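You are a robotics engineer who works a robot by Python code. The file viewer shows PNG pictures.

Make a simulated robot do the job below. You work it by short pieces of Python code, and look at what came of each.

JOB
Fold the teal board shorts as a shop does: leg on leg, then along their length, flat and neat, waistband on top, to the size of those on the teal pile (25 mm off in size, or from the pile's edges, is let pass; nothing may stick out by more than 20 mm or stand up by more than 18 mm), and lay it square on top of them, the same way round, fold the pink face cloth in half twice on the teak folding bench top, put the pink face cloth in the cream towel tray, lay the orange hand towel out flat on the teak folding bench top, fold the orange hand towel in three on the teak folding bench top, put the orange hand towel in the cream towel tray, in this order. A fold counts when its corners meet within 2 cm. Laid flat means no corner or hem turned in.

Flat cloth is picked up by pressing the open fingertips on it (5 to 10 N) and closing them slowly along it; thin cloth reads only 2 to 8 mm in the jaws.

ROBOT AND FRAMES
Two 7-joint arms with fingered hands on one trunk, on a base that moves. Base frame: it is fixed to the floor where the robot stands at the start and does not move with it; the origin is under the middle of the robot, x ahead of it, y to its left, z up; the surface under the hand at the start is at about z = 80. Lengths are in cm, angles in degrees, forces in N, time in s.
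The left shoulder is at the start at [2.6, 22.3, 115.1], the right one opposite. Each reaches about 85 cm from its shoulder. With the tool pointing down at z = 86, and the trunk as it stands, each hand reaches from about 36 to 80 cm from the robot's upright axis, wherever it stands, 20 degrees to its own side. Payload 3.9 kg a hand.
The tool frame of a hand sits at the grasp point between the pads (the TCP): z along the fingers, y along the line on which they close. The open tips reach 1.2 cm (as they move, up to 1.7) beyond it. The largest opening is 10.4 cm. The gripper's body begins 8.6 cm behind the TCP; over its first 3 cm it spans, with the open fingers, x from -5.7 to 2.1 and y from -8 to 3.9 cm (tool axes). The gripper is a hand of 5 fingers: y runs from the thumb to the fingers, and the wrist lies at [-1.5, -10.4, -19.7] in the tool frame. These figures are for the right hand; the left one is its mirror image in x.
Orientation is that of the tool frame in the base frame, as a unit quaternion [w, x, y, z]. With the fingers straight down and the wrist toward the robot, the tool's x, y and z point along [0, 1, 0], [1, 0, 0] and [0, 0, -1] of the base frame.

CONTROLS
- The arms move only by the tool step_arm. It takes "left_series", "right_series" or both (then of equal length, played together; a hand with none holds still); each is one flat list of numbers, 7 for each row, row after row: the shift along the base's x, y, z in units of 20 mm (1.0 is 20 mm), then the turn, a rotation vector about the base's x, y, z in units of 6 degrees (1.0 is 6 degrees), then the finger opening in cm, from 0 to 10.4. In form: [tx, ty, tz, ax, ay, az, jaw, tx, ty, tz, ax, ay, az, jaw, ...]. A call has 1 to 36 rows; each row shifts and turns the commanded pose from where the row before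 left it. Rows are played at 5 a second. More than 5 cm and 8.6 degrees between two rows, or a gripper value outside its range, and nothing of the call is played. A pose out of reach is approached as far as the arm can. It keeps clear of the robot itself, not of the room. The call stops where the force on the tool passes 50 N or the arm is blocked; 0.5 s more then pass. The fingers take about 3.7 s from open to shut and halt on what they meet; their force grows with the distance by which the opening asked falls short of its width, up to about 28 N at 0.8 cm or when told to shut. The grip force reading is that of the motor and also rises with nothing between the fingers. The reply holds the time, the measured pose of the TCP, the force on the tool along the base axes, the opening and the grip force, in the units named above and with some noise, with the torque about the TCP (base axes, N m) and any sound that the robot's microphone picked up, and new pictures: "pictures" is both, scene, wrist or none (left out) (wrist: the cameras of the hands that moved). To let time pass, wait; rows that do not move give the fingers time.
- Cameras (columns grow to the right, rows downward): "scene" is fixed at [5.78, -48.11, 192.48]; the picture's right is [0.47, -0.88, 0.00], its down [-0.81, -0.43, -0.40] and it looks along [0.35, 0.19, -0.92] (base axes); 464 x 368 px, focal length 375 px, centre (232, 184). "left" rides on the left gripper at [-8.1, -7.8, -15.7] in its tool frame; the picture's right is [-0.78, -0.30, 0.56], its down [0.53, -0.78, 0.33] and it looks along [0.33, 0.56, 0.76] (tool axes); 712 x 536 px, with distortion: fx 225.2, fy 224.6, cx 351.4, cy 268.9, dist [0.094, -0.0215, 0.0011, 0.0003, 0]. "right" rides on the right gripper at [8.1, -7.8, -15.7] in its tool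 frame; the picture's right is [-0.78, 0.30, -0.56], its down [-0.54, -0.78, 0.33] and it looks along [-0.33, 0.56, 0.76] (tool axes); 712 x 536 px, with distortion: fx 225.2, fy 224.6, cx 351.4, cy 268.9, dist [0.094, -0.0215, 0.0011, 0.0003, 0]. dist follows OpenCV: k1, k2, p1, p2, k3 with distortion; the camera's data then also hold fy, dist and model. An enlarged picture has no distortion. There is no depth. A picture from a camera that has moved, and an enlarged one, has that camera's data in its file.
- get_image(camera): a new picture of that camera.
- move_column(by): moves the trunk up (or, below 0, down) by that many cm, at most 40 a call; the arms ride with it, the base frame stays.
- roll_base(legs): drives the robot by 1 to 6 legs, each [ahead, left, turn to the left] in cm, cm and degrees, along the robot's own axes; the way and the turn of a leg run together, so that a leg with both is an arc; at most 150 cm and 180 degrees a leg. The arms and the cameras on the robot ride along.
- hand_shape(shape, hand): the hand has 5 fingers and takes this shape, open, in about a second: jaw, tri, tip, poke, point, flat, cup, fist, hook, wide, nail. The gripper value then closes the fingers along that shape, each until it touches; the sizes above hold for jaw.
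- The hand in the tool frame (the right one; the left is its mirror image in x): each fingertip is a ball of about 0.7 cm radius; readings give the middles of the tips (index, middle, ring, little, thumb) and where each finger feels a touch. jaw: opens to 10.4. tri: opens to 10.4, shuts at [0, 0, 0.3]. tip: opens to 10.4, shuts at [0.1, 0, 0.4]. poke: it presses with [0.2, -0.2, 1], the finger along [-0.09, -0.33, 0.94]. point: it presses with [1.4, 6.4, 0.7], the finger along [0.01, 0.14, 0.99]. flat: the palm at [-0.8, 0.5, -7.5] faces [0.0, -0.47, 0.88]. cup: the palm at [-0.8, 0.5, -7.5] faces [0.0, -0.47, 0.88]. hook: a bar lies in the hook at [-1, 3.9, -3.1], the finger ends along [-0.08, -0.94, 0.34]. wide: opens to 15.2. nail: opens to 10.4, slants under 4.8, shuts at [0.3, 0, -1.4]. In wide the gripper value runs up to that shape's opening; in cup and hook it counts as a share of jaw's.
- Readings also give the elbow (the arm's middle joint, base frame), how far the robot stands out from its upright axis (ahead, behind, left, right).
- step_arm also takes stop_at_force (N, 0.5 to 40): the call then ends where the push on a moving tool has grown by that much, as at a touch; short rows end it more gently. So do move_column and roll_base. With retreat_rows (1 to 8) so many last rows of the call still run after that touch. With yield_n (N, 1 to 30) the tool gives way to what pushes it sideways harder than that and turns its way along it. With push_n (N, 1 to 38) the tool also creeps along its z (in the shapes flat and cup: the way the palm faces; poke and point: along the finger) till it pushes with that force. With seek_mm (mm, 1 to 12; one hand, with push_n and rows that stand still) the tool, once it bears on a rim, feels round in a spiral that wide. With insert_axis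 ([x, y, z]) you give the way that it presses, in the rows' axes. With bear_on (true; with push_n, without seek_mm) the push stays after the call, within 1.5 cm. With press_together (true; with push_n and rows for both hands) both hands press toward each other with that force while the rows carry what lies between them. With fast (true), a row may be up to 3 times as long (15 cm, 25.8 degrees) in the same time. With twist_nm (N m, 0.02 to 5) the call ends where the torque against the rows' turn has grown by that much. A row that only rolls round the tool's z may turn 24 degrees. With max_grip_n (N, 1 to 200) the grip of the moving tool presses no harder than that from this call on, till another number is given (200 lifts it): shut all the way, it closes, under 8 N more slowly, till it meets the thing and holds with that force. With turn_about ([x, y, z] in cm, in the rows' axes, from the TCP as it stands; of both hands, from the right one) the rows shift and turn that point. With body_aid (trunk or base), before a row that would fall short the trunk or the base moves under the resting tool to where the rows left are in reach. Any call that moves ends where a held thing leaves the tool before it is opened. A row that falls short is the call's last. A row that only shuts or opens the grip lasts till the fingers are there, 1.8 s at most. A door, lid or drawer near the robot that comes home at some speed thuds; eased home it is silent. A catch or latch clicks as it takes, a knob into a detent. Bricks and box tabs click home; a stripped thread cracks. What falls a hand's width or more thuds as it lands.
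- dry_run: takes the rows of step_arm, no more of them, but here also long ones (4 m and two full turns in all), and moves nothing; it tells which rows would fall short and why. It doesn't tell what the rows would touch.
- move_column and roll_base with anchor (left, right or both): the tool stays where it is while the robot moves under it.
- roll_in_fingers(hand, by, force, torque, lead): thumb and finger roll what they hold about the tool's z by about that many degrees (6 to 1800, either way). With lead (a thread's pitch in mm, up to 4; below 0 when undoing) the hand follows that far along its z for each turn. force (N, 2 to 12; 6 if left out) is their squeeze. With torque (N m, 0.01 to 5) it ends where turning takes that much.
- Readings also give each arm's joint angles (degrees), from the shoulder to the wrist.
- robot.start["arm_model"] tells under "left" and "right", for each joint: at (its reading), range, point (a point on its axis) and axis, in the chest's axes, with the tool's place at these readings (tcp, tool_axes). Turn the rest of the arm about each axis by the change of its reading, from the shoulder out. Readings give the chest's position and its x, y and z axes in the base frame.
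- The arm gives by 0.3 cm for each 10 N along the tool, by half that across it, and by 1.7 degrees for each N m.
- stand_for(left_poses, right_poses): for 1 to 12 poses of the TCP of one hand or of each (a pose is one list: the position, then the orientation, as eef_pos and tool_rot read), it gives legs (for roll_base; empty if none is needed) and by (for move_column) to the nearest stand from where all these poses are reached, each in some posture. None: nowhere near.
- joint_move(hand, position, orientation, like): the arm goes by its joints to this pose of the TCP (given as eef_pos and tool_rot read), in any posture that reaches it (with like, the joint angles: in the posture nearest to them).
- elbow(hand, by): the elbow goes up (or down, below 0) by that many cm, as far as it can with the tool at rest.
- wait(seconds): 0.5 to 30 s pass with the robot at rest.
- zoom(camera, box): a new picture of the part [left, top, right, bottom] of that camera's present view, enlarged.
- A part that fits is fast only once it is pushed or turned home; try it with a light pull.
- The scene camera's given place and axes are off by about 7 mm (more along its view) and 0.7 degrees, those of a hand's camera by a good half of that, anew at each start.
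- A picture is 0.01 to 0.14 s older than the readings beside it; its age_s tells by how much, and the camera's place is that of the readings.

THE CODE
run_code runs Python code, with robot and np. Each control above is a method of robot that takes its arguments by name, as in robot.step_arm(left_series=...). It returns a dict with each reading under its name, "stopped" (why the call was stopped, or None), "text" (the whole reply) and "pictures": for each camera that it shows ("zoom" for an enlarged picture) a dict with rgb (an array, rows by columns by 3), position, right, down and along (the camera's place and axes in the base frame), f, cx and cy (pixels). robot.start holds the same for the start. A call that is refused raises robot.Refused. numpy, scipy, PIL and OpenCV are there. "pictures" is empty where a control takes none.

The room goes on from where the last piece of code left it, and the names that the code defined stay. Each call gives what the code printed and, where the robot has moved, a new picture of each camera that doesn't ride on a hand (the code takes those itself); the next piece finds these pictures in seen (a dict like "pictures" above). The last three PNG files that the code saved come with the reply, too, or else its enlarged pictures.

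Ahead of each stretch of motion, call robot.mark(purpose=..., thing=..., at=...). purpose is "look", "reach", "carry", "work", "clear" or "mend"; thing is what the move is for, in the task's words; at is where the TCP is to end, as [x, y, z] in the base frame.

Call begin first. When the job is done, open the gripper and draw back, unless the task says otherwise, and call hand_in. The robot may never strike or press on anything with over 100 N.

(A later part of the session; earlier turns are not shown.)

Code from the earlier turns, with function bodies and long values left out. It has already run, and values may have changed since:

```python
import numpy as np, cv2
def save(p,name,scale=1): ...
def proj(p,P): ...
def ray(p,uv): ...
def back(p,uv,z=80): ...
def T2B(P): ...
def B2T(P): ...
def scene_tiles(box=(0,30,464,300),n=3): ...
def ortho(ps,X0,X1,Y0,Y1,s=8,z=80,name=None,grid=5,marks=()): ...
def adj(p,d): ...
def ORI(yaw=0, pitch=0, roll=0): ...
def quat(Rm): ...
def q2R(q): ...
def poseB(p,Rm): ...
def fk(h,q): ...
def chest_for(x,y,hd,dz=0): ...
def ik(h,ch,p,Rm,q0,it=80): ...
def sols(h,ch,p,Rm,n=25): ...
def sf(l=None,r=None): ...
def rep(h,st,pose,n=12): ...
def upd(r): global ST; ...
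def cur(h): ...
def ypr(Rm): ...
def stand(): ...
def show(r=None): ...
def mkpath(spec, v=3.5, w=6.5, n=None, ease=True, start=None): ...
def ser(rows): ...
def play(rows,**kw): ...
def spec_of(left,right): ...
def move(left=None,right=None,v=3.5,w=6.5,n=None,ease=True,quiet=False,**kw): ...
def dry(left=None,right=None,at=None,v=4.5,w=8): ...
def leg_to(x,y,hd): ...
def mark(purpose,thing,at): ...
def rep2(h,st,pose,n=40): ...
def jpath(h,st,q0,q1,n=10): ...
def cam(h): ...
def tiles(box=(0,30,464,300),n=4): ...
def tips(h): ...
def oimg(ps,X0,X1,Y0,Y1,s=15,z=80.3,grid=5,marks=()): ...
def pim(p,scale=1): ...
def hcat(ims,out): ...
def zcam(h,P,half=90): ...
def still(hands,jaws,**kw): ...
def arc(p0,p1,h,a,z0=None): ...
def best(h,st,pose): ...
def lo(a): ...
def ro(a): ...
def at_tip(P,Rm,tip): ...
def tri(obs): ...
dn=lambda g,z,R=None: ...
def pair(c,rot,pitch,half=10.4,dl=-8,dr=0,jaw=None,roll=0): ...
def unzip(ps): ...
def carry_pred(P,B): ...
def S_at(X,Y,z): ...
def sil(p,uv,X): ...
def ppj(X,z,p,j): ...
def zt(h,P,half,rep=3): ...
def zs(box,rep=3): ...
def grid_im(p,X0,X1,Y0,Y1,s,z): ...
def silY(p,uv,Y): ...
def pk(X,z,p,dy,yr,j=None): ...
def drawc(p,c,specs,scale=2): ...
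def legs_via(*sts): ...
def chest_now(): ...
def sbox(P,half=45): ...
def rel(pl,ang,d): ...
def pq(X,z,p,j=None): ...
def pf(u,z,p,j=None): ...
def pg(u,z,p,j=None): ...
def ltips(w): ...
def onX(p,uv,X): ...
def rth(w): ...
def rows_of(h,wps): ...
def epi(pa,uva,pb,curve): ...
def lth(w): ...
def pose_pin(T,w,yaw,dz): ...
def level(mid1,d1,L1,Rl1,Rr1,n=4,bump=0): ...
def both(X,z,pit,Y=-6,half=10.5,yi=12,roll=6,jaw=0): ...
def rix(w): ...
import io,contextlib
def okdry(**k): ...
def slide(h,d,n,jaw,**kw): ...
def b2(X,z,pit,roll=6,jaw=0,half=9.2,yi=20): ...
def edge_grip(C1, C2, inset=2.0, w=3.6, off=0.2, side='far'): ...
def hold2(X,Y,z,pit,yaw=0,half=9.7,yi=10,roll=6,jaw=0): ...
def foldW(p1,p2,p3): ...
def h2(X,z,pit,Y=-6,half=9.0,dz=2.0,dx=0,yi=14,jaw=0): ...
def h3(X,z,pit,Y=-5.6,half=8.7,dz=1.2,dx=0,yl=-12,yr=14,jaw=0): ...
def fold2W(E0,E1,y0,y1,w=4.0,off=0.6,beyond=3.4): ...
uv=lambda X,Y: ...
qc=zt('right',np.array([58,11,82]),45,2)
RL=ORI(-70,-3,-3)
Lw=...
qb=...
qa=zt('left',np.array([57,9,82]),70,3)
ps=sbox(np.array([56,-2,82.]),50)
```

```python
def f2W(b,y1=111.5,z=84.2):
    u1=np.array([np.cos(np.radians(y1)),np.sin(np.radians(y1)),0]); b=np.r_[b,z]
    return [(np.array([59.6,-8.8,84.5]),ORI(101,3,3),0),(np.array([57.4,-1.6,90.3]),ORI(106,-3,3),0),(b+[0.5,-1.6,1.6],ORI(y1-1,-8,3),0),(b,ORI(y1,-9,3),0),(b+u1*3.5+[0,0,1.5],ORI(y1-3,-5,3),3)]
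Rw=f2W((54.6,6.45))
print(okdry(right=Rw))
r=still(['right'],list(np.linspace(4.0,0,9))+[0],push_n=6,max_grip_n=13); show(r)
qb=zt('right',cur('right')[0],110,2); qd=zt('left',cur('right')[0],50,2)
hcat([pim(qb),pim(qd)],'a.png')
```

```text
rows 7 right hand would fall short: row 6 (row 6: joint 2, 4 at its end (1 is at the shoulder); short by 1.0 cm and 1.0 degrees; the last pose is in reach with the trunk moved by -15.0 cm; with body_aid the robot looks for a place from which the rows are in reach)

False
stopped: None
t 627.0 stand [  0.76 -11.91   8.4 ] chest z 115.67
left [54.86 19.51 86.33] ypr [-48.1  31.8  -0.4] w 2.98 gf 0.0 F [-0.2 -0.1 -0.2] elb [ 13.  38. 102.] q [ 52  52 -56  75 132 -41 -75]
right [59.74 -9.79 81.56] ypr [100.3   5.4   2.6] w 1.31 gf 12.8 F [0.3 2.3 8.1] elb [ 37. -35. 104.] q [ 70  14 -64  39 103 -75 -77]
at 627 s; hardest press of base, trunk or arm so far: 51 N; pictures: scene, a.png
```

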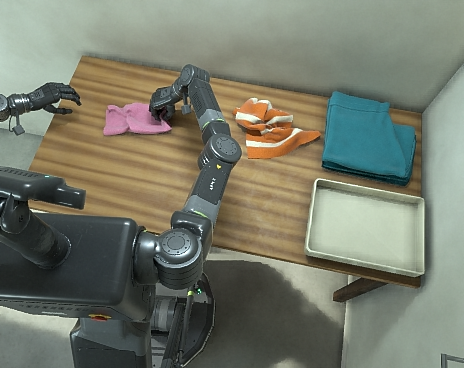

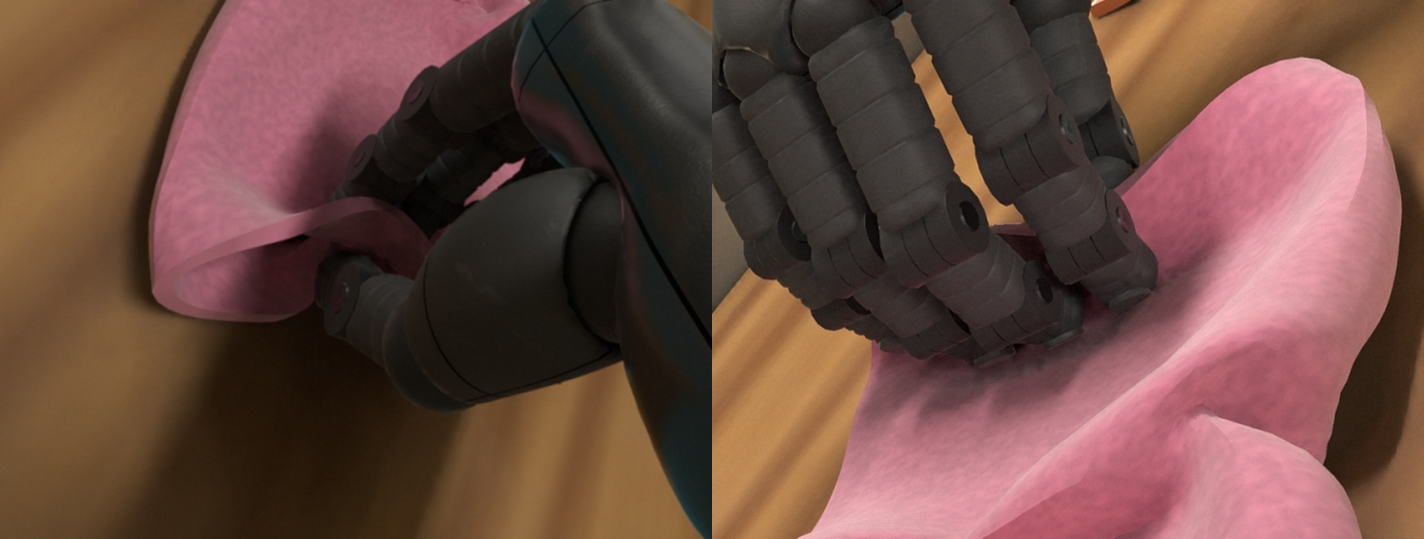

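```python
qa=zt('left',np.array([56,8,82]),90,2)
ps=sbox(np.array([56,-2,82.]),50); hcat([oimg([ps],42,70,-20,16,s=22,grid=2),oimg([qa],42,70,-2,16,s=22,grid=2)],'b.png')
Rw=f2W((54.9,5.3))
for at in [None,(4,-11.9,8.4),(6,-11,10),(6,-11,14)]:
    bb=io.StringIO()
    with contextlib.redirect_stdout(bb): ok=okdry(right=Rw,at=at)
    print(at,ok,bb.getvalue()[:200])
```

```text
None True 
(4, -11.9, 8.4) True 
(6, -11, 10) True 
(6, -11, 14) True 
at 627 s; hardest press of base, trunk or arm so far: 51 N; pictures: scene, b.png
```

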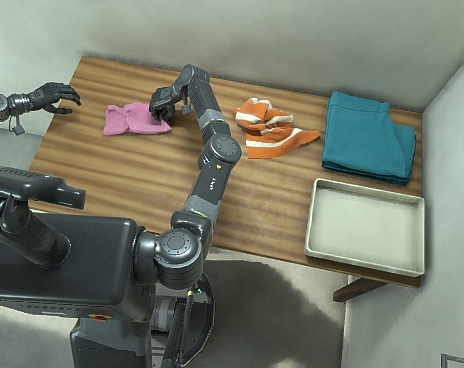

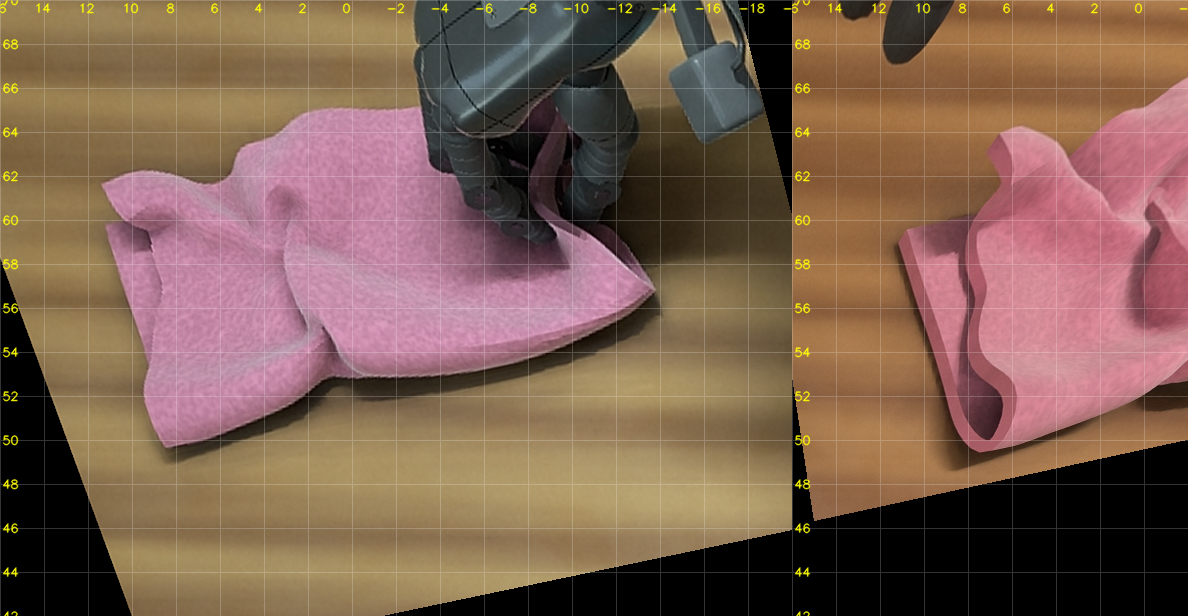

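```python
Rw=f2W((55.05,5.75),106.5)
Rw[1]=(np.array([57.5,-2.0,90.3]),ORI(103,-3,3),0)
if okdry(right=Rw):
    mark('work','pink face cloth',Rw[3][0])
    r=move(right=Rw[:3],v=1.8)
qa=zt('left',np.array([55,6,83]),100,2); qb=zt('right',np.array([55,2,83]),150,2)
ps=sbox(np.array([56,2,82.]),42); hcat([pim(qa),pim(qb)],'a.png'); hcat([pim(ps,2)],'b.png')
```

```text
stopped: None
t 630.2 stand [  0.76 -11.91   8.4 ] chest z 115.64
left [54.92 19.49 86.3 ] ypr [-48.1  31.7  -0.4] w 2.98 gf 0.0 F [ 0.   0.  -0.1] elb [ 13.  38. 102.] q [ 52  52 -56  76 132 -41 -75]
right [55.63  3.98 85.42] ypr [105.1  -8.3   3. ] w 0.99 gf 13.5 F [ 1.  -0.3  0.4] elb [ 37. -23. 109.] q [ 82  -8 -81  29 102 -74 -64]
at 630 s; hardest press of base, trunk or arm so far: 51 N; pictures: scene, a.png, b.png
```

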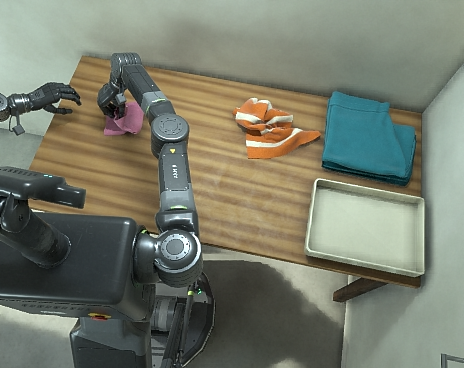

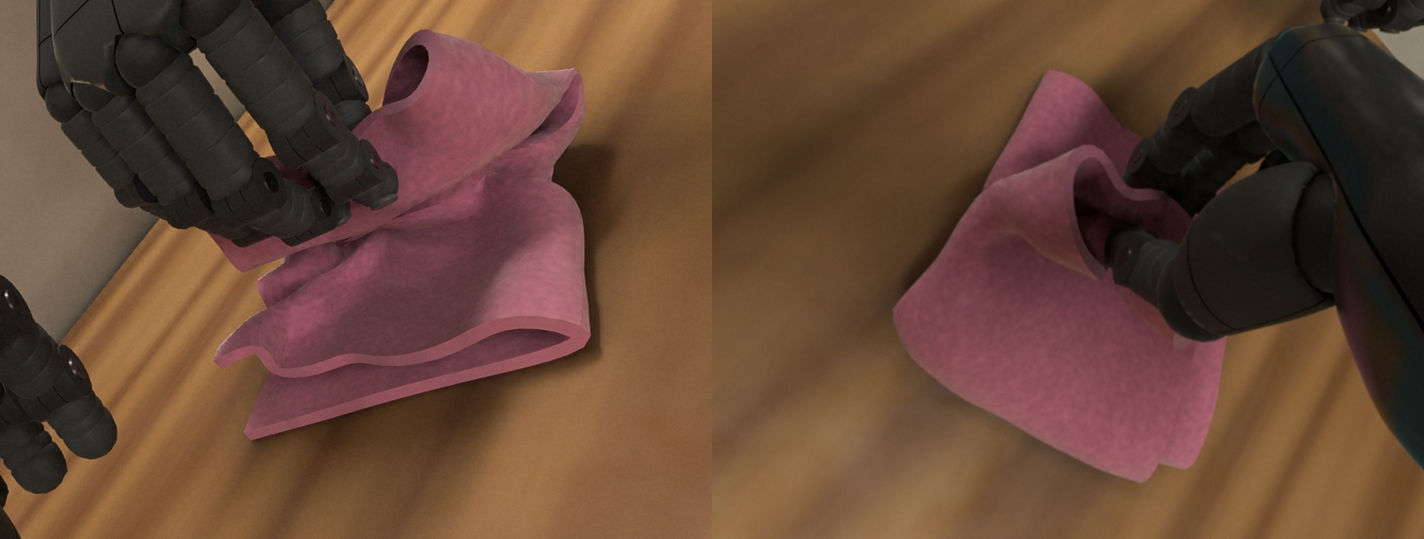

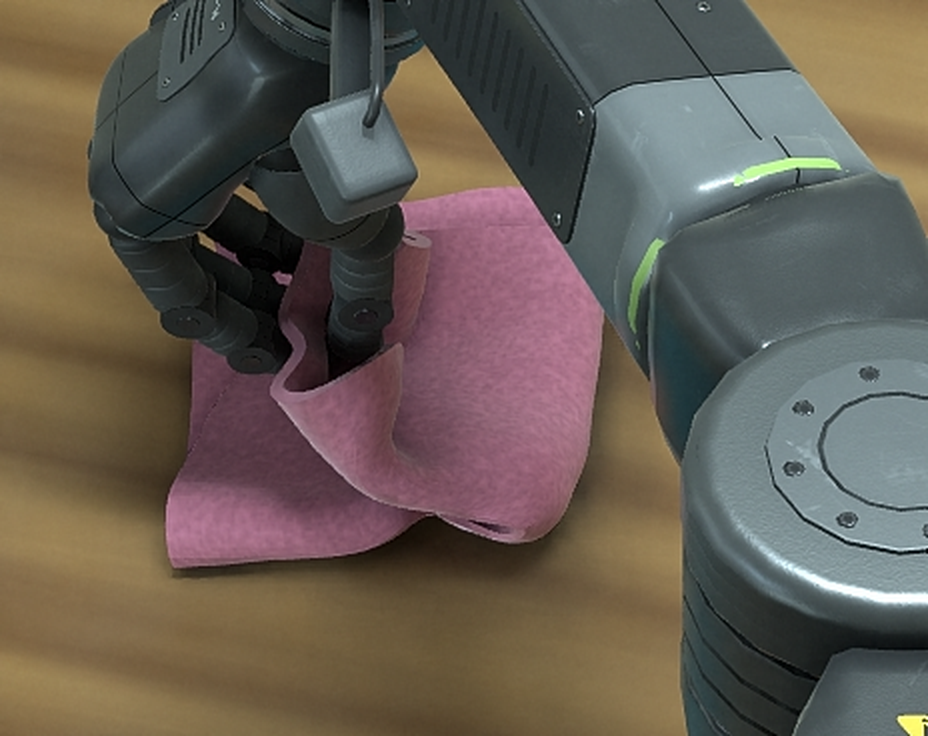

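```python
print('AL',B2T(back(qa,(246,431),80.45)[0]))
print('spineL',tri([(qa,(588,333)),(ps,(176/2,568/2))]))
print('BL',[B2T(back(qa,(216,358),z)[0]) for z in (82,82.5,83)])
print('spine end held',tri([(qa,(425,31)),(ps,(283/2,395/2))]), tri([(qb,(1088-712,147)),(ps,(275/2,388/2))]))
print('fold near end',tri([(qa,(580,70)),(qb,(895-712,313))]))
print('fold far end',[B2T(back(qb,(1143-712,481),z)[0]) for z in (81,82,83)])
print(tips('right').round(1))
```

```text
AL [59.55 10.66 80.45]
spineL (array([49.13,  7.83, 80.71]), [4.3, 1.4])
BL [array([61.41,  8.28, 82.  ]), array([60.6,  8.9, 82.5]), array([59.78,  9.53, 83.  ])]
spine end held (array([51.69,  2.99, 88.24]), [0.2, 0.1]) (array([51.88,  3.53, 88.34]), [8.8, 4.5])
fold near end (array([51.38, -2.47, 82.98]), [11.7, 10.3])
fold far end [array([63.28, -0.95, 81.  ]), array([62.67, -1.06, 82.  ]), array([62.06, -1.16, 83.  ])]
[[54.7  4.9 85. ]
 [56.4  5.2 84.8]
 [58.2  5.4 85.1]
 [59.6  6.1 86.3]
 [55.6  3.4 85.3]]
at 630 s; hardest press of base, trunk or arm so far: 51 N; pictures: none, as the robot has not moved
```

```python
r=move(right=[(np.array([55.0,5.45,84.1]),ORI(106.5,-9,3),0)],n=4,quiet=True)
qa0=zt('left',np.array([55,6,83]),100,1)
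mark('clear','pink face cloth',[54,9,86])
r=move(right=[(np.array([54.95,5.6,84.3]),ORI(106.5,-9,3),2.0),(np.array([54.95,5.6,84.6]),ORI(106.5,-9,3),4.2)],n=7,ease=False)
qa=zt('left',np.array([55,6,83]),100,2); qb=zt('right',np.array([55,4,83]),130,2)
ps=sbox(np.array([56,3,82.]),42); hcat([pim(qa0),pim(qa)],'a.png'); hcat([pim(ps,1.5),pim(qb)],'b.png')
```

```text
stopped: None
t 634.7 stand [  0.76 -11.91   8.4 ] chest z 115.63
left [54.92 19.49 86.3 ] ypr [-48.1  31.7  -0.4] w 2.98 gf 0.0 F [-0.1  0.   0.1] elb [ 13.  38. 102.] q [ 52  52 -56  76 132 -41 -75]
right [54.93  5.59 84.5 ] ypr [106.7  -9.2   2.9] w 4.06 gf 0.1 F [ 1.2 -0.1  0.2] elb [ 36. -20. 109.] q [ 81 -13 -80  22 101 -75 -68]
at 635 s; hardest press of base, trunk or arm so far: 51 N; pictures: scene, a.png, b.png
```

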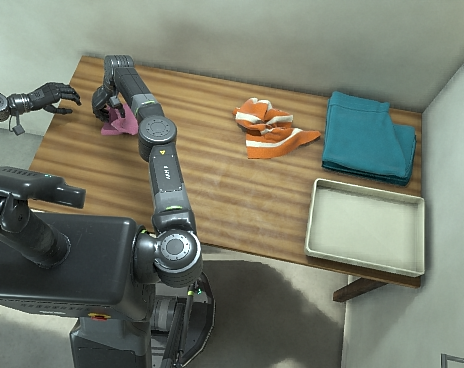

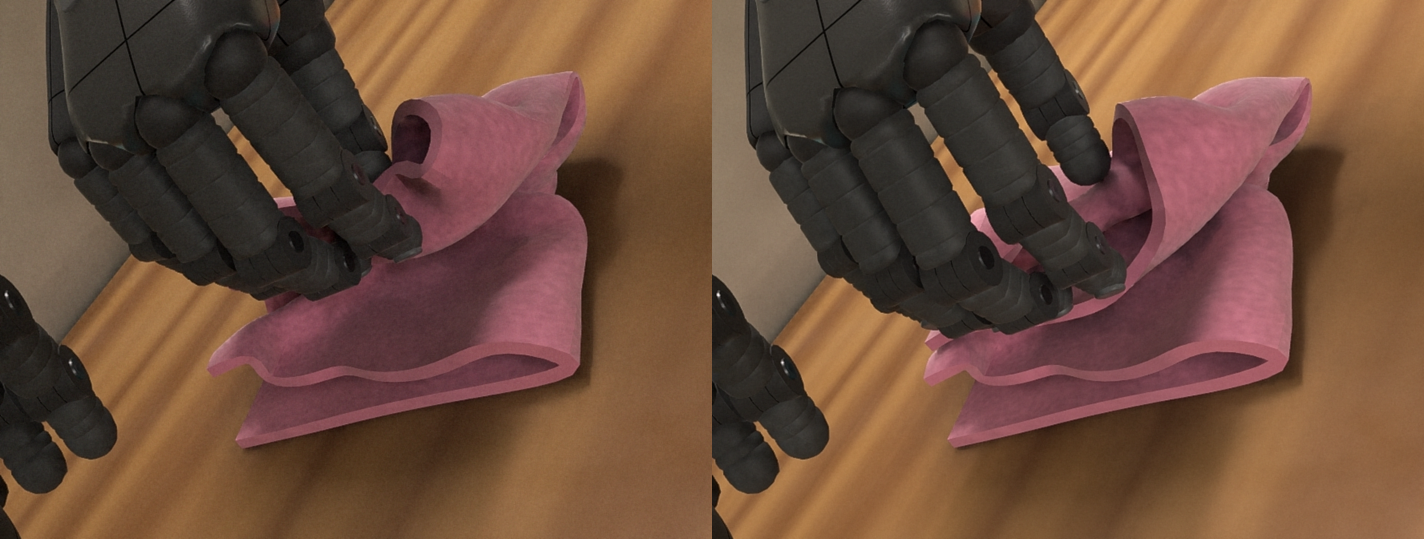

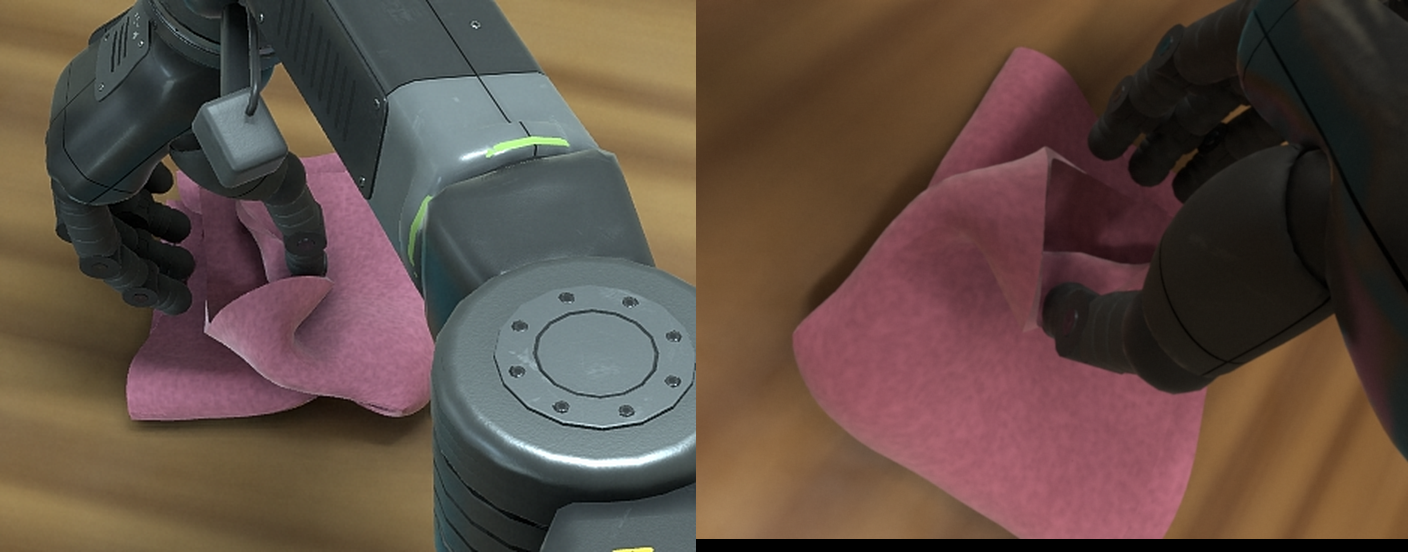

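```python
th=tips('right')[4]; print(th)
qa=zt('left',th+[0,1,-0.5],45,3); qb=zt('right',th+[0,1,-0.5],60,3); ps=sbox(th+[0,1,-0.5],20)
hcat([pim(qa),pim(qb)],'a.png'); hcat([pim(ps,2)],'b.png')
for p in (qa,qb,ps): print(proj(p,T2B(th)))
```

```text
[55.79  2.84 84.65]
[387.73 198.09]
[317.92 330.96]
[208.56 205.  ]
at 635 s; hardest press of base, trunk or arm so far: 51 N; pictures: a.png, b.png
```

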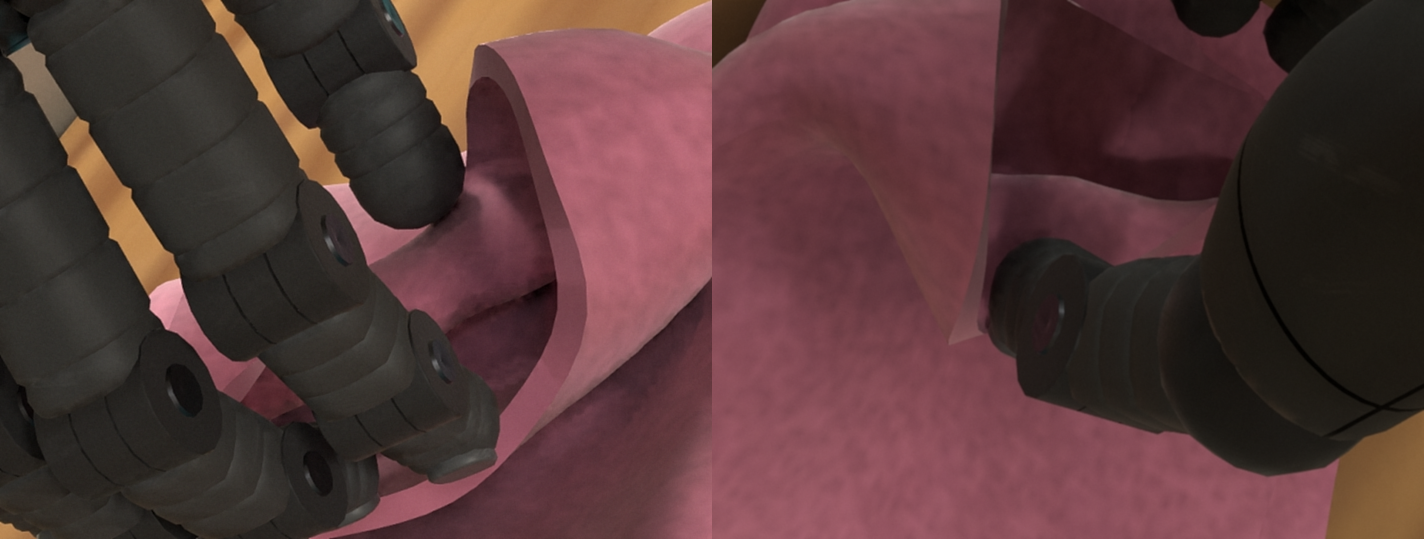

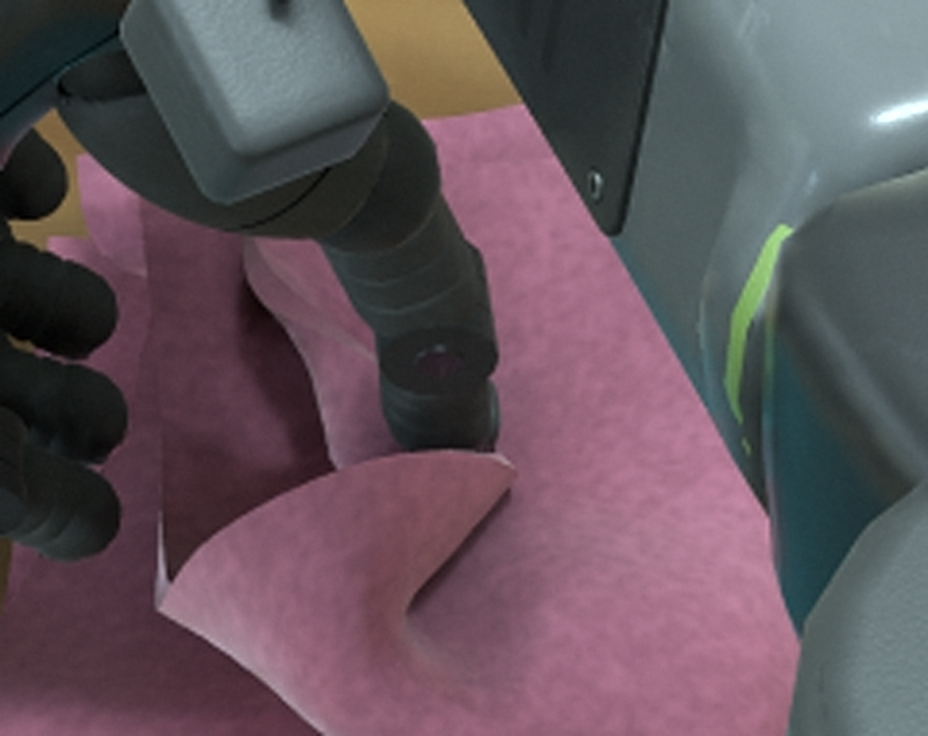

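```python
print('edge',tri([(ps,(515/2,468/2)),(qb,(950-712,343))]))
print('base',tri([(ps,(408/2,612/2)),(qb,(820-712,135))]))
print('top',tri([(ps,(160/2,608/2)),(qa,(575,290))]))
print('top2',tri([(ps,(400/2,452/2)),(qa,(482,45))]))
u1=np.array([-0.284,0.959,0])
RR=ORI(106,4,3); P=th-u1*1.9+[-0.9,0,0.35]
w1=at_tip(th+[0,0,0.6]-u1*0.6,ORI(106,-4,3),rth(4.2)); w2=at_tip(P,RR,rth(4.2))
Rw=[(w1[0],w1[1],4.2),(w2[0],w2[1],4.2)]
if okdry(right=Rw):
    mark('work','pink face cloth',w2[0])
    r=move(right=Rw,v=1.2,w=5)
qa=zt('left',np.array([55,6,83]),80,2); qb=zt('right',np.array([55,4,83]),110,2)
ps=sbox(np.array([56,4,83.]),30); hcat([pim(qa),pim(qb)],'a.png'); hcat([pim(ps,2)],'b.png'); print(tips('right').round(1))
```

```text
edge (array([55.84,  2.11, 82.99]), [11.6, 25.8])
base (array([52.17,  2.22, 84.86]), [16.8, 39.2])
top (array([52.11,  5.7 , 83.99]), [1.4, 4.0])
top2 (array([53.98,  2.05, 86.13]), [6.8, 14.9])
stopped: None
t 636.4 stand [  0.76 -11.91   8.4 ] chest z 115.66
left [54.91 19.53 86.31] ypr [-48.1  31.8  -0.4] w 2.98 gf 0.0 F [0.  0.  0.1] elb [ 13.  38. 102.] q [ 52  52 -56  76 132 -41 -75]
right [54.63  3.85 85.59] ypr [106.1   4.1   2.7] w 4.06 gf 0.2 F [ 1.2  0.2 -0.4] elb [ 38. -28. 107.] q [ 78   1 -77  40 110 -69 -67]
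[[53.3  6.3 85.4]
 [54.9  6.9 85.3]
 [56.6  7.4 85.6]
 [57.9  8.  86.8]
 [55.4  1.1 85.1]]
at 636 s; hardest press of base, trunk or arm so far: 51 N; pictures: scene, a.png, b.png
```

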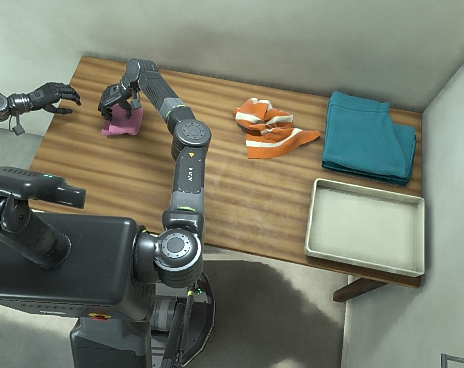

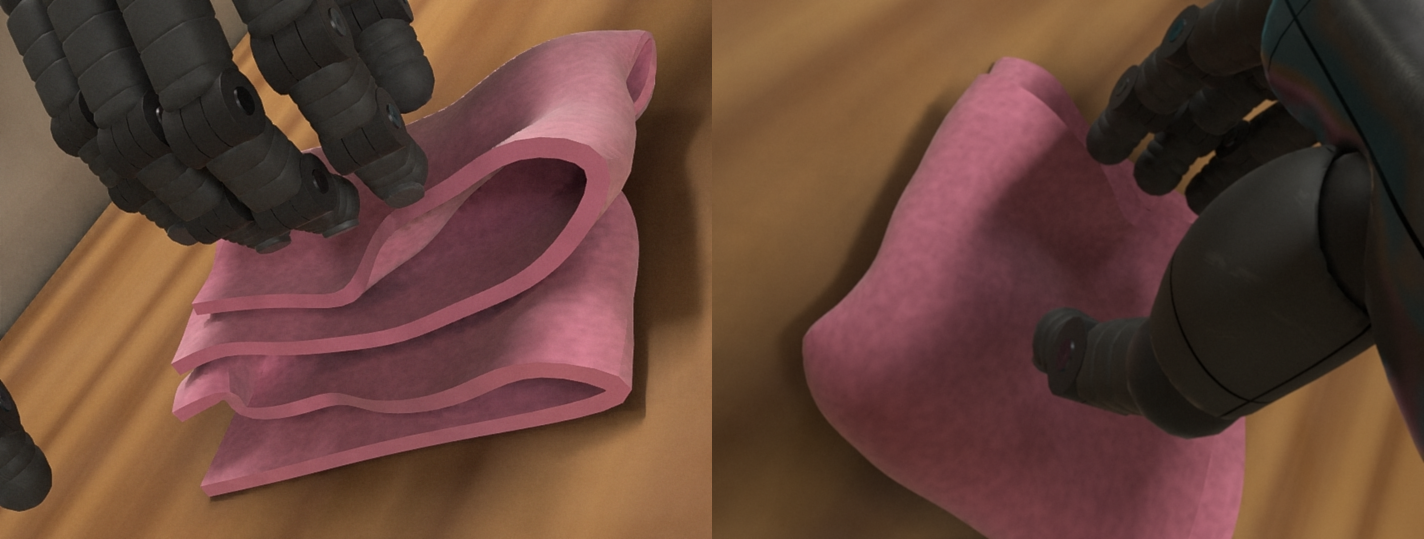

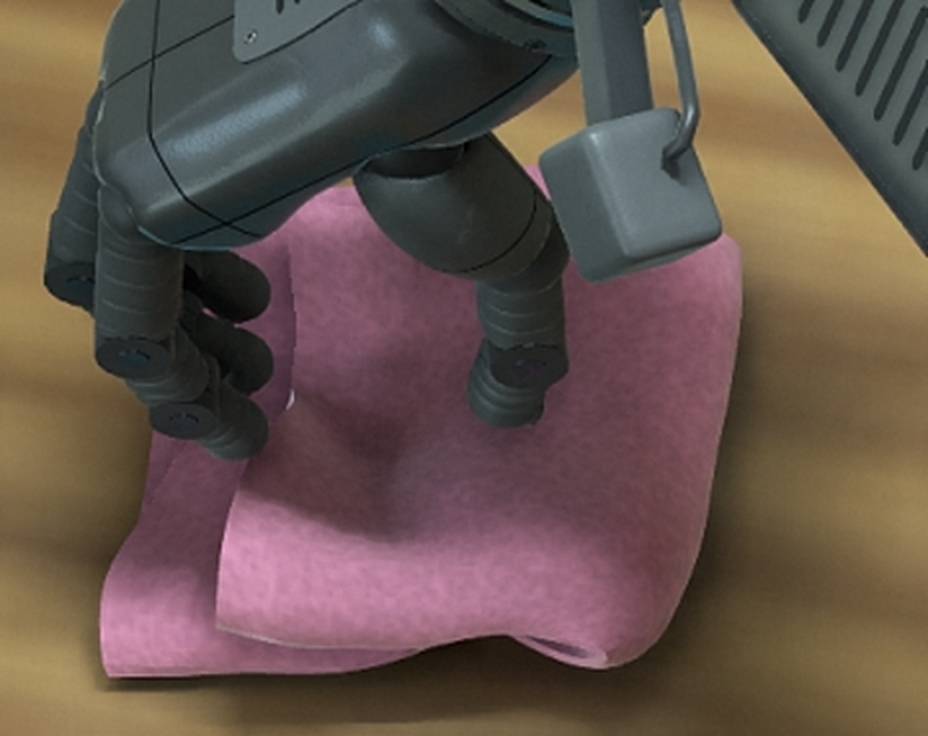

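```python
Rw=[(np.array([54.6,3.6,88]),ORI(104,4,3),4.2),(np.array([59,-2,91]),ORI(75,8,3),4.2)]
if okdry(right=Rw):
    mark('clear','pink face cloth',Rw[-1][0])
    r=move(right=Rw,v=2.5,w=7.5)
qa=zt('left',np.array([55,7,82.5]),70,3); qb=zt('right',np.array([56,5,83]),90,2)
ps=sbox(np.array([56,4,83.]),30); hcat([pim(qa),pim(qb)],'a.png'); hcat([pim(ps,2)],'b.png')
```

```text
stopped: None
t 638.2 stand [  0.76 -11.91   8.4 ] chest z 115.7
left [54.9  19.52 86.3 ] ypr [-48.1  31.8  -0.5] w 2.98 gf 0.0 F [ 0.1 -0.   0.1] elb [ 13.  38. 102.] q [ 51  52 -56  75 132 -41 -75]
right [58.94 -1.99 90.96] ypr [74.9  7.9  3.2] w 4.06 gf 0.2 F [1.  0.1 0.2] elb [ 39. -39. 109.] q [ 81  20 -80  67 100 -50 -28]
at 638 s; hardest press of base, trunk or arm so far: 51 N; pictures: scene, a.png, b.png
```

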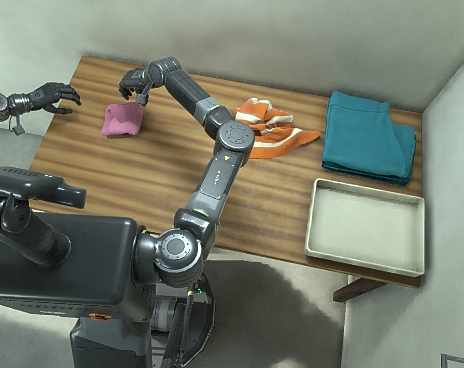

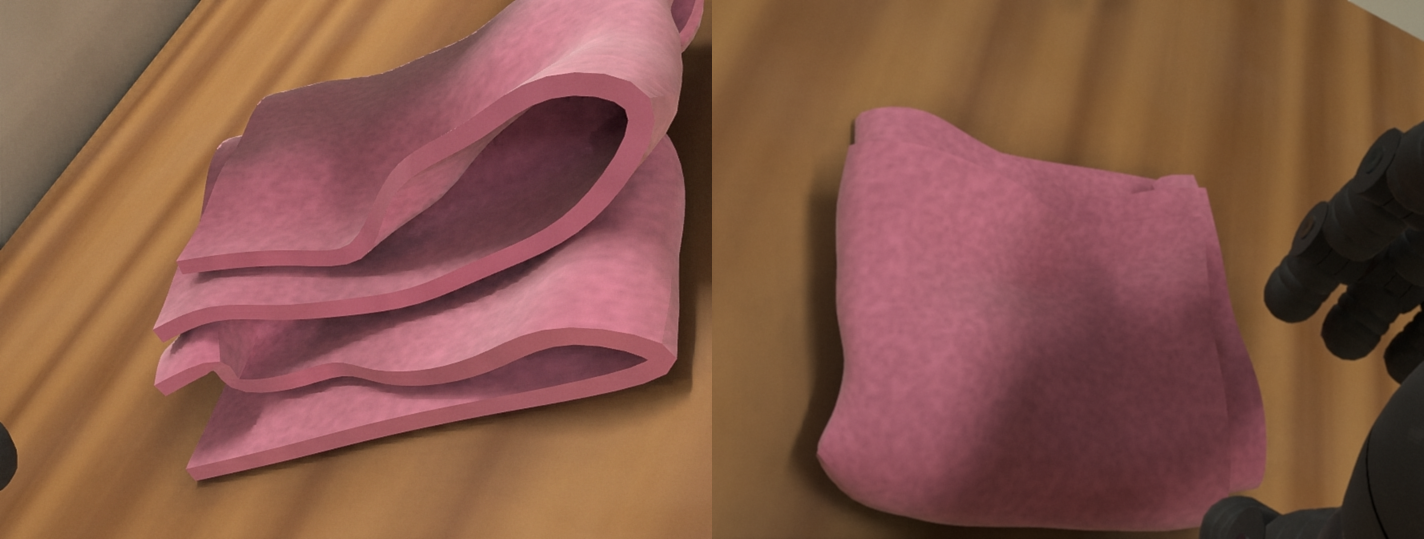

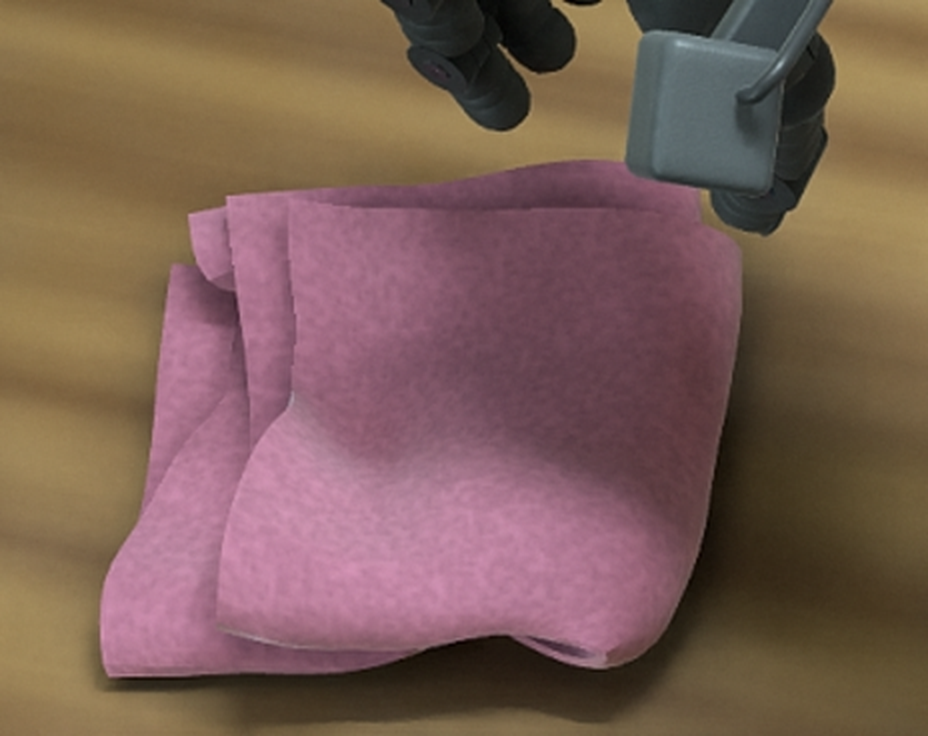

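```python
def T2(u,v,name):
    P,e=tri([(qa,u),(ps,(v[0]/2,v[1]/2))]); print(name,P,e); return P
C=[T2((188,466),(172,264),'A left'),T2((155,383),(189,214),'B left'),T2((154,328),(227,197),'B right'),T2((177,262),(289,199),'A right')]
S1=T2((675,358),(107,676),'spine bottom'); S2=T2((650,110),(219,628),'spine top')
```

```text
A left [59.81 11.12 80.64] [7.5, 4.0]
B left [60.02 10.16 82.61] [6.8, 3.7]
B right [60.13  9.04 83.43] [6.5, 3.6]
A right [59.96  7.33 84.07] [6.7, 3.8]
spine bottom [49.11  8.91 80.73] [8.9, 2.9]
spine top [49.29  5.44 83.7 ] [6.3, 2.2]
at 638 s; hardest press of base, trunk or arm so far: 51 N; pictures: none, as the robot has not moved
```

```python
curve=np.array([(289,199),(293,300),(293,405),(262,440),(240,480),(225,540),(219,600),(219,628)])/2
for u in [(260,255),(345,252),(380,200),(410,155),(470,120),(520,85),(580,73),(635,90)]:
    print(u,epi(qa,u,ps,curve))
curveB=np.array([(227,197),(235,290),(245,380),(250,450)])/2
for u in [(230,308),(320,305),(400,293)]:
    print('B',u,epi(qa,u,ps,curveB))
print('fold near end',tri([(ps,(607/2,660/2)),(qb,(818-712,452))]))
```

```text
(260, 255) (array([57.88,  6.8 , 83.33]), [0.6, 0.2], array([146., 153.]))
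(345, 252) (array([56.06,  6.39, 82.62]), [0.7, 0.3], array([146., 197.]))
(380, 200) (array([54.73,  6.04, 83.54]), [0.3, 0.1], array([138., 212.]))
(410, 155) (array([53.64,  5.84, 84.33]), [0.4, 0.1], array([129., 223.]))
(470, 120) (array([52.14,  5.73, 84.67]), [0.4, 0.1], array([118., 248.]))
(520, 85) (array([51.04,  5.48, 84.96]), [0.3, 0.3], array([113., 267.]))
(580, 73) (array([50.05,  5.32, 84.75]), [0.6, 0.1], array([111., 289.]))
(635, 90) (array([49.32,  5.33, 84.08]), [0.4, 0.3], array([110., 312.]))
B (230, 308) (array([58.1 ,  8.32, 83.04]), [0.9, 0.6], array([118., 147.]))
B (320, 305) (array([56.33,  7.72, 82.23]), [0.4, 0.1], array([123., 192.]))
B (400, 293) (array([54.8 ,  7.19, 81.83]), [5.1, 2.3], array([125., 225.]))
fold near end (array([51.32, -1.85, 81.92]), [8.9, 16.2])
at 638 s; hardest press of base, trunk or arm so far: 51 N; pictures: none, as the robot has not moved
```

```python
RL=ORI(-73,48,0); Pth=np.array([52.9,4.5,83.5]); w=2.6
pL=at_tip(Pth,RL,lth(w))[0]; print(pL)
Lw=[(pL+u1*6+[0,0,1.0],RL,w),(pL+u1*2.8+[0,0,0.3],RL,w)]
if okdry(left=Lw+[(pL,RL,w),(pL+u1*4,RL,w)]):
    mark('mend','pink face cloth',pL)
    r=move(left=Lw,v=2.2,w=6)
qa=zt('left',np.array([53,5.5,83.5]),90,2); qb=zt('right',np.array([54,6,83]),90,2)
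hcat([pim(qa),pim(qb)],'a.png'); print(tips('left').round(1))
```

```text
[53.25  3.36 85.24]
stopped: None
t 640.4 stand [  0.76 -11.91   8.4 ] chest z 115.7
left [52.46  5.99 85.58] ypr [-72.7  48.1   0.1] w 2.69 gf 0.0 F [-0.2 -0.   0. ] elb [17. 31. 96.] q [ 46  34 -48  65 140 -63 -96]
right [58.93 -2.06 90.96] ypr [74.9  7.9  3.2] w 4.06 gf 0.0 F [ 1.1  0.2 -0.1] elb [ 39. -39. 109.] q [ 81  21 -80  68 100 -50 -28]
[[52.4  4.2 86.8]
 [54.   4.7 86.8]
 [55.5  5.5 87. ]
 [56.8  6.6 88.1]
 [52.2  7.  83.8]]
at 640 s; hardest press of base, trunk or arm so far: 51 N; pictures: scene, a.png
```

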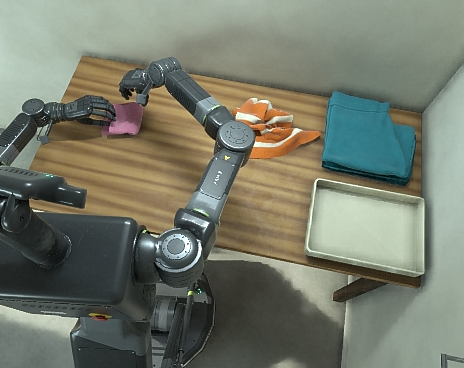

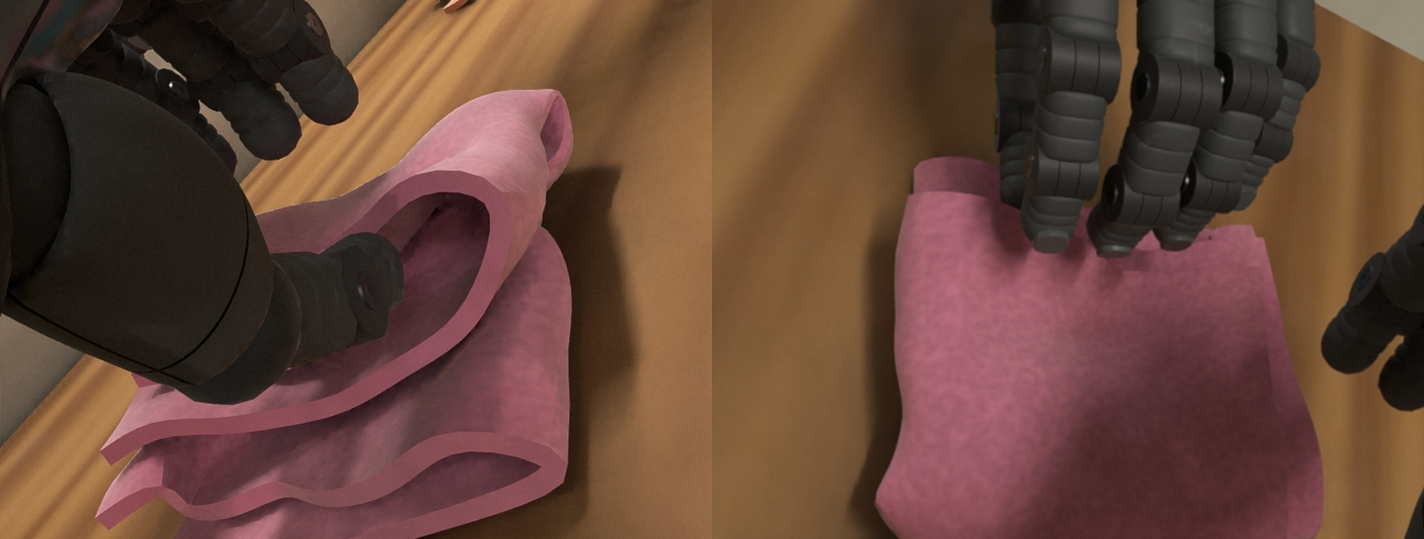

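```python
cv=np.array([(906,196),(925,190),(960,196),(1000,205),(1030,210)])-[712,0]
for u in [(500,195),(480,178),(440,172),(410,180),(385,198)]:
    print(u,epi(qa,u,qb,cv))
from PIL import ImageDraw
im=pim(qa); d=ImageDraw.Draw(im)
for P in [Pth,Pth+[-0.6,-0.2,-0.1],np.array([52.2,7,83.8])]:
    u=proj(qa,T2B(P)); r_=abs(proj(qa,T2B(P+[0,0,0.7]))-u).max(); d.ellipse([u[0]-r_,u[1]-r_,u[0]+r_,u[1]+r_],outline='yellow')
im.save('a.png')
```

```text
(500, 195) (array([49.22,  5.67, 84.14]), [19.2, 15.2], array([194., 196.]))
(480, 178) (array([49.34,  5.47, 84.51]), [12.1, 9.8], array([194., 196.]))
(440, 172) (array([49.72,  5.51, 84.94]), [0.1, 0.1], array([204., 193.]))
(410, 180) (array([50.29,  5.68, 85.1 ]), [0.5, 0.5], array([230., 193.]))
(385, 198) (array([50.94,  5.86, 85.04]), [0.2, 0.2], array([256., 198.]))
at 640 s; hardest press of base, trunk or arm so far: 51 N; pictures: a.png
```

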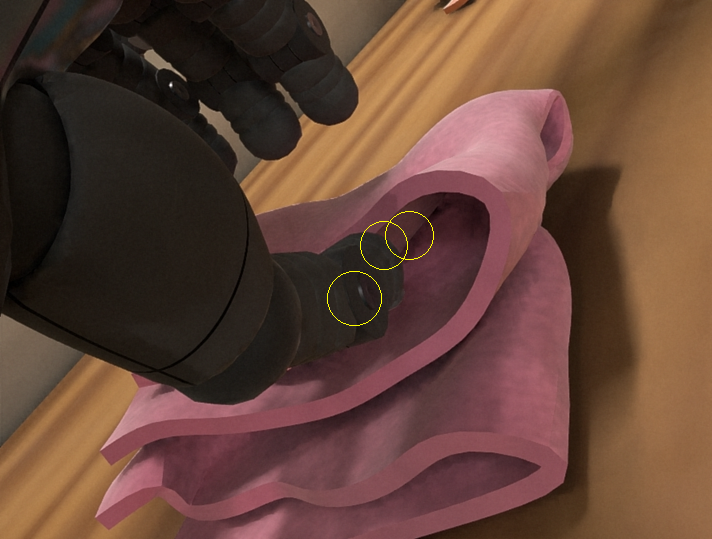

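```python
pL2=pL+[-0.8,0.0,-0.2]
r=move(left=[(pL2+u1*2.0+[0,0,0.1],RL,w),(pL2,RL,w)],v=0.9,quiet=True)
qa=zt('left',np.array([52.5,5,84]),90,1)
r=still(['left'],list(np.linspace(w,0,6))+[0,0],max_grip_n=11); show(r)
qa2=zt('left',np.array([53.5,6,83.5]),110,2); qb=zt('right',np.array([54,5,83]),90,2)
hcat([pim(qa),pim(qa2)],'a.png'); ps=sbox(np.array([56,4,83.]),30); hcat([pim(ps,1.5),pim(qb)],'b.png')
```

```text
stopped: None
t 644.7 stand [  0.76 -11.91   8.4 ] chest z 115.7
left [52.44  3.35 85.03] ypr [-73.1  48.1   0. ] w 0.7 gf 11.1 F [ 0.1 -0.3  0.4] elb [18. 29. 95.] q [ 45  32 -48  66 138 -60 -95]
right [58.93 -2.07 90.95] ypr [74.9  7.9  3.2] w 4.06 gf 0.1 F [1.1 0.3 0.1] elb [ 39. -39. 109.] q [ 81  21 -80  68 100 -50 -28]
at 645 s; hardest press of base, trunk or arm so far: 51 N; pictures: scene, a.png, b.png
```

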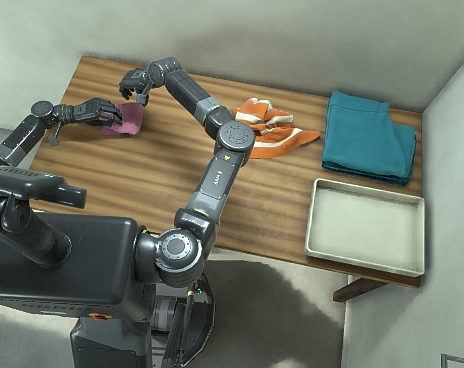

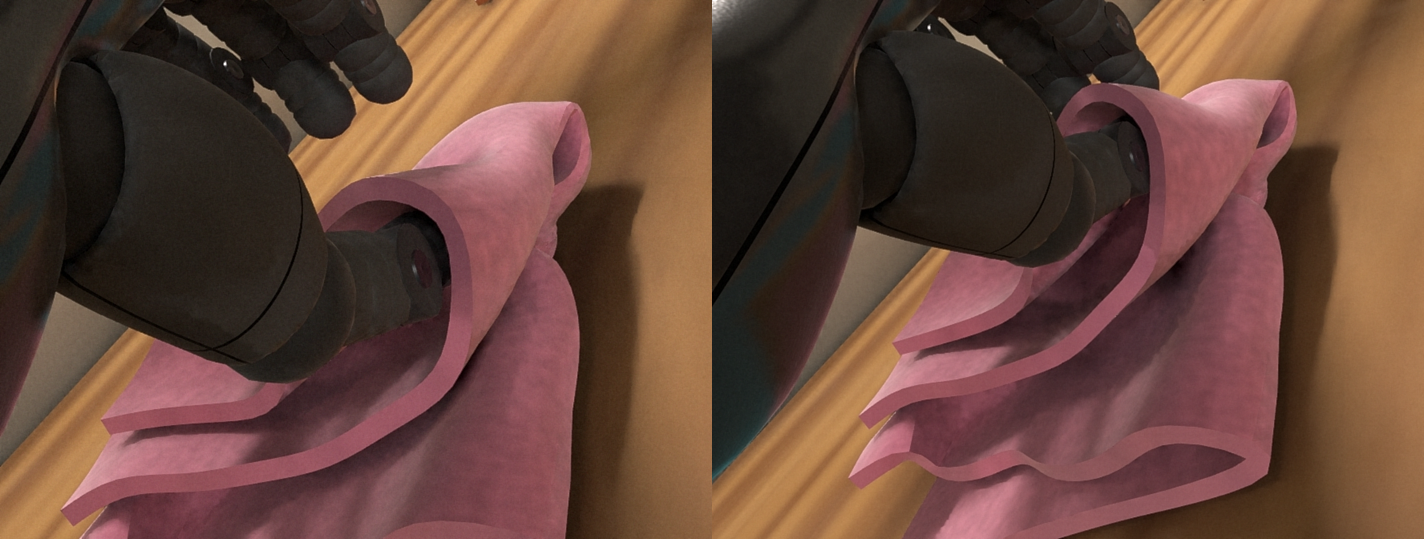

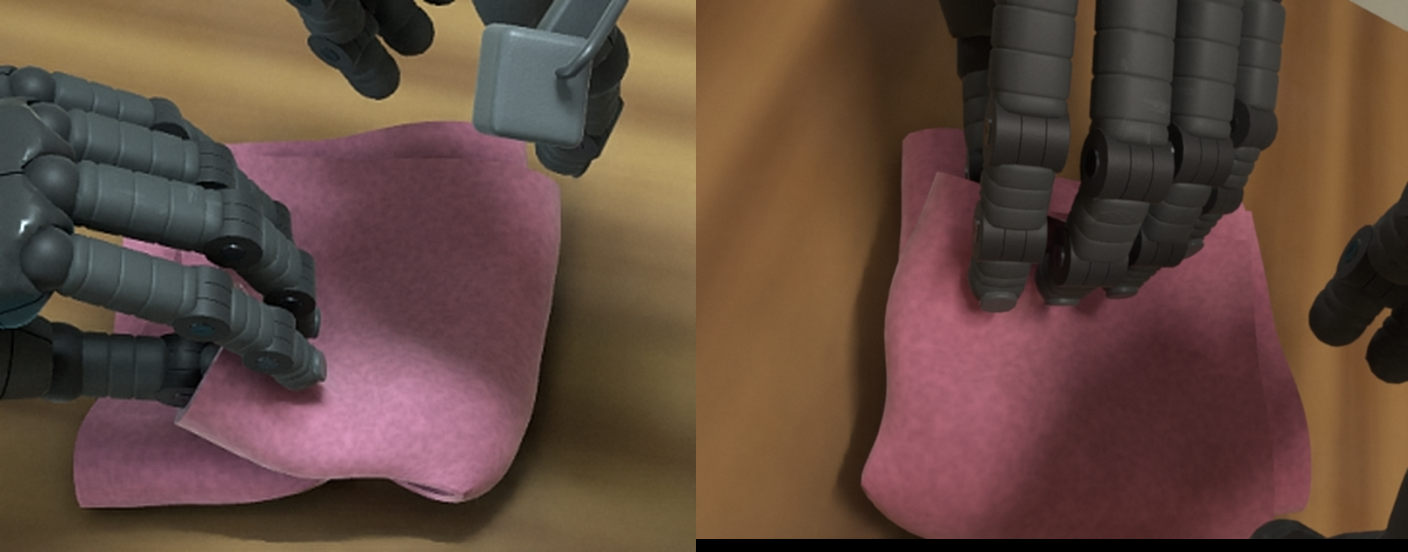

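```python
p,_=cur('left')
mark('work','pink face cloth',p+u1*3)
r=move(left=[(p+u1*1.3+[0.15,0,0.5],RL,0),(p+u1*3.0+[0.35,0.1,-0.3],RL,0)],n=7)
qa2=zt('left',np.array([55,8.5,83]),120,2); qb=zt('right',np.array([56,7,83]),90,2)
hcat([pim(qa2),pim(qb)],'a.png'); ps=sbox(np.array([56,4,83.]),30); hcat([pim(ps,2)],'b.png')
```

```text
stopped: None
t 646.6 stand [  0.76 -11.91   8.4 ] chest z 115.7
left [51.96  6.42 84.73] ypr [-73.1  47.7  -0.1] w 0.7 gf 10.7 F [-0.3 -0.2  0.3] elb [17. 30. 96.] q [ 45  34 -46  64 139 -64 -96]
right [58.92 -2.06 90.96] ypr [74.9  7.9  3.2] w 4.06 gf 0.1 F [1.  0.1 0. ] elb [ 39. -39. 109.] q [ 81  21 -80  68 100 -50 -28]
at 647 s; hardest press of base, trunk or arm so far: 51 N; pictures: scene, a.png, b.png
```

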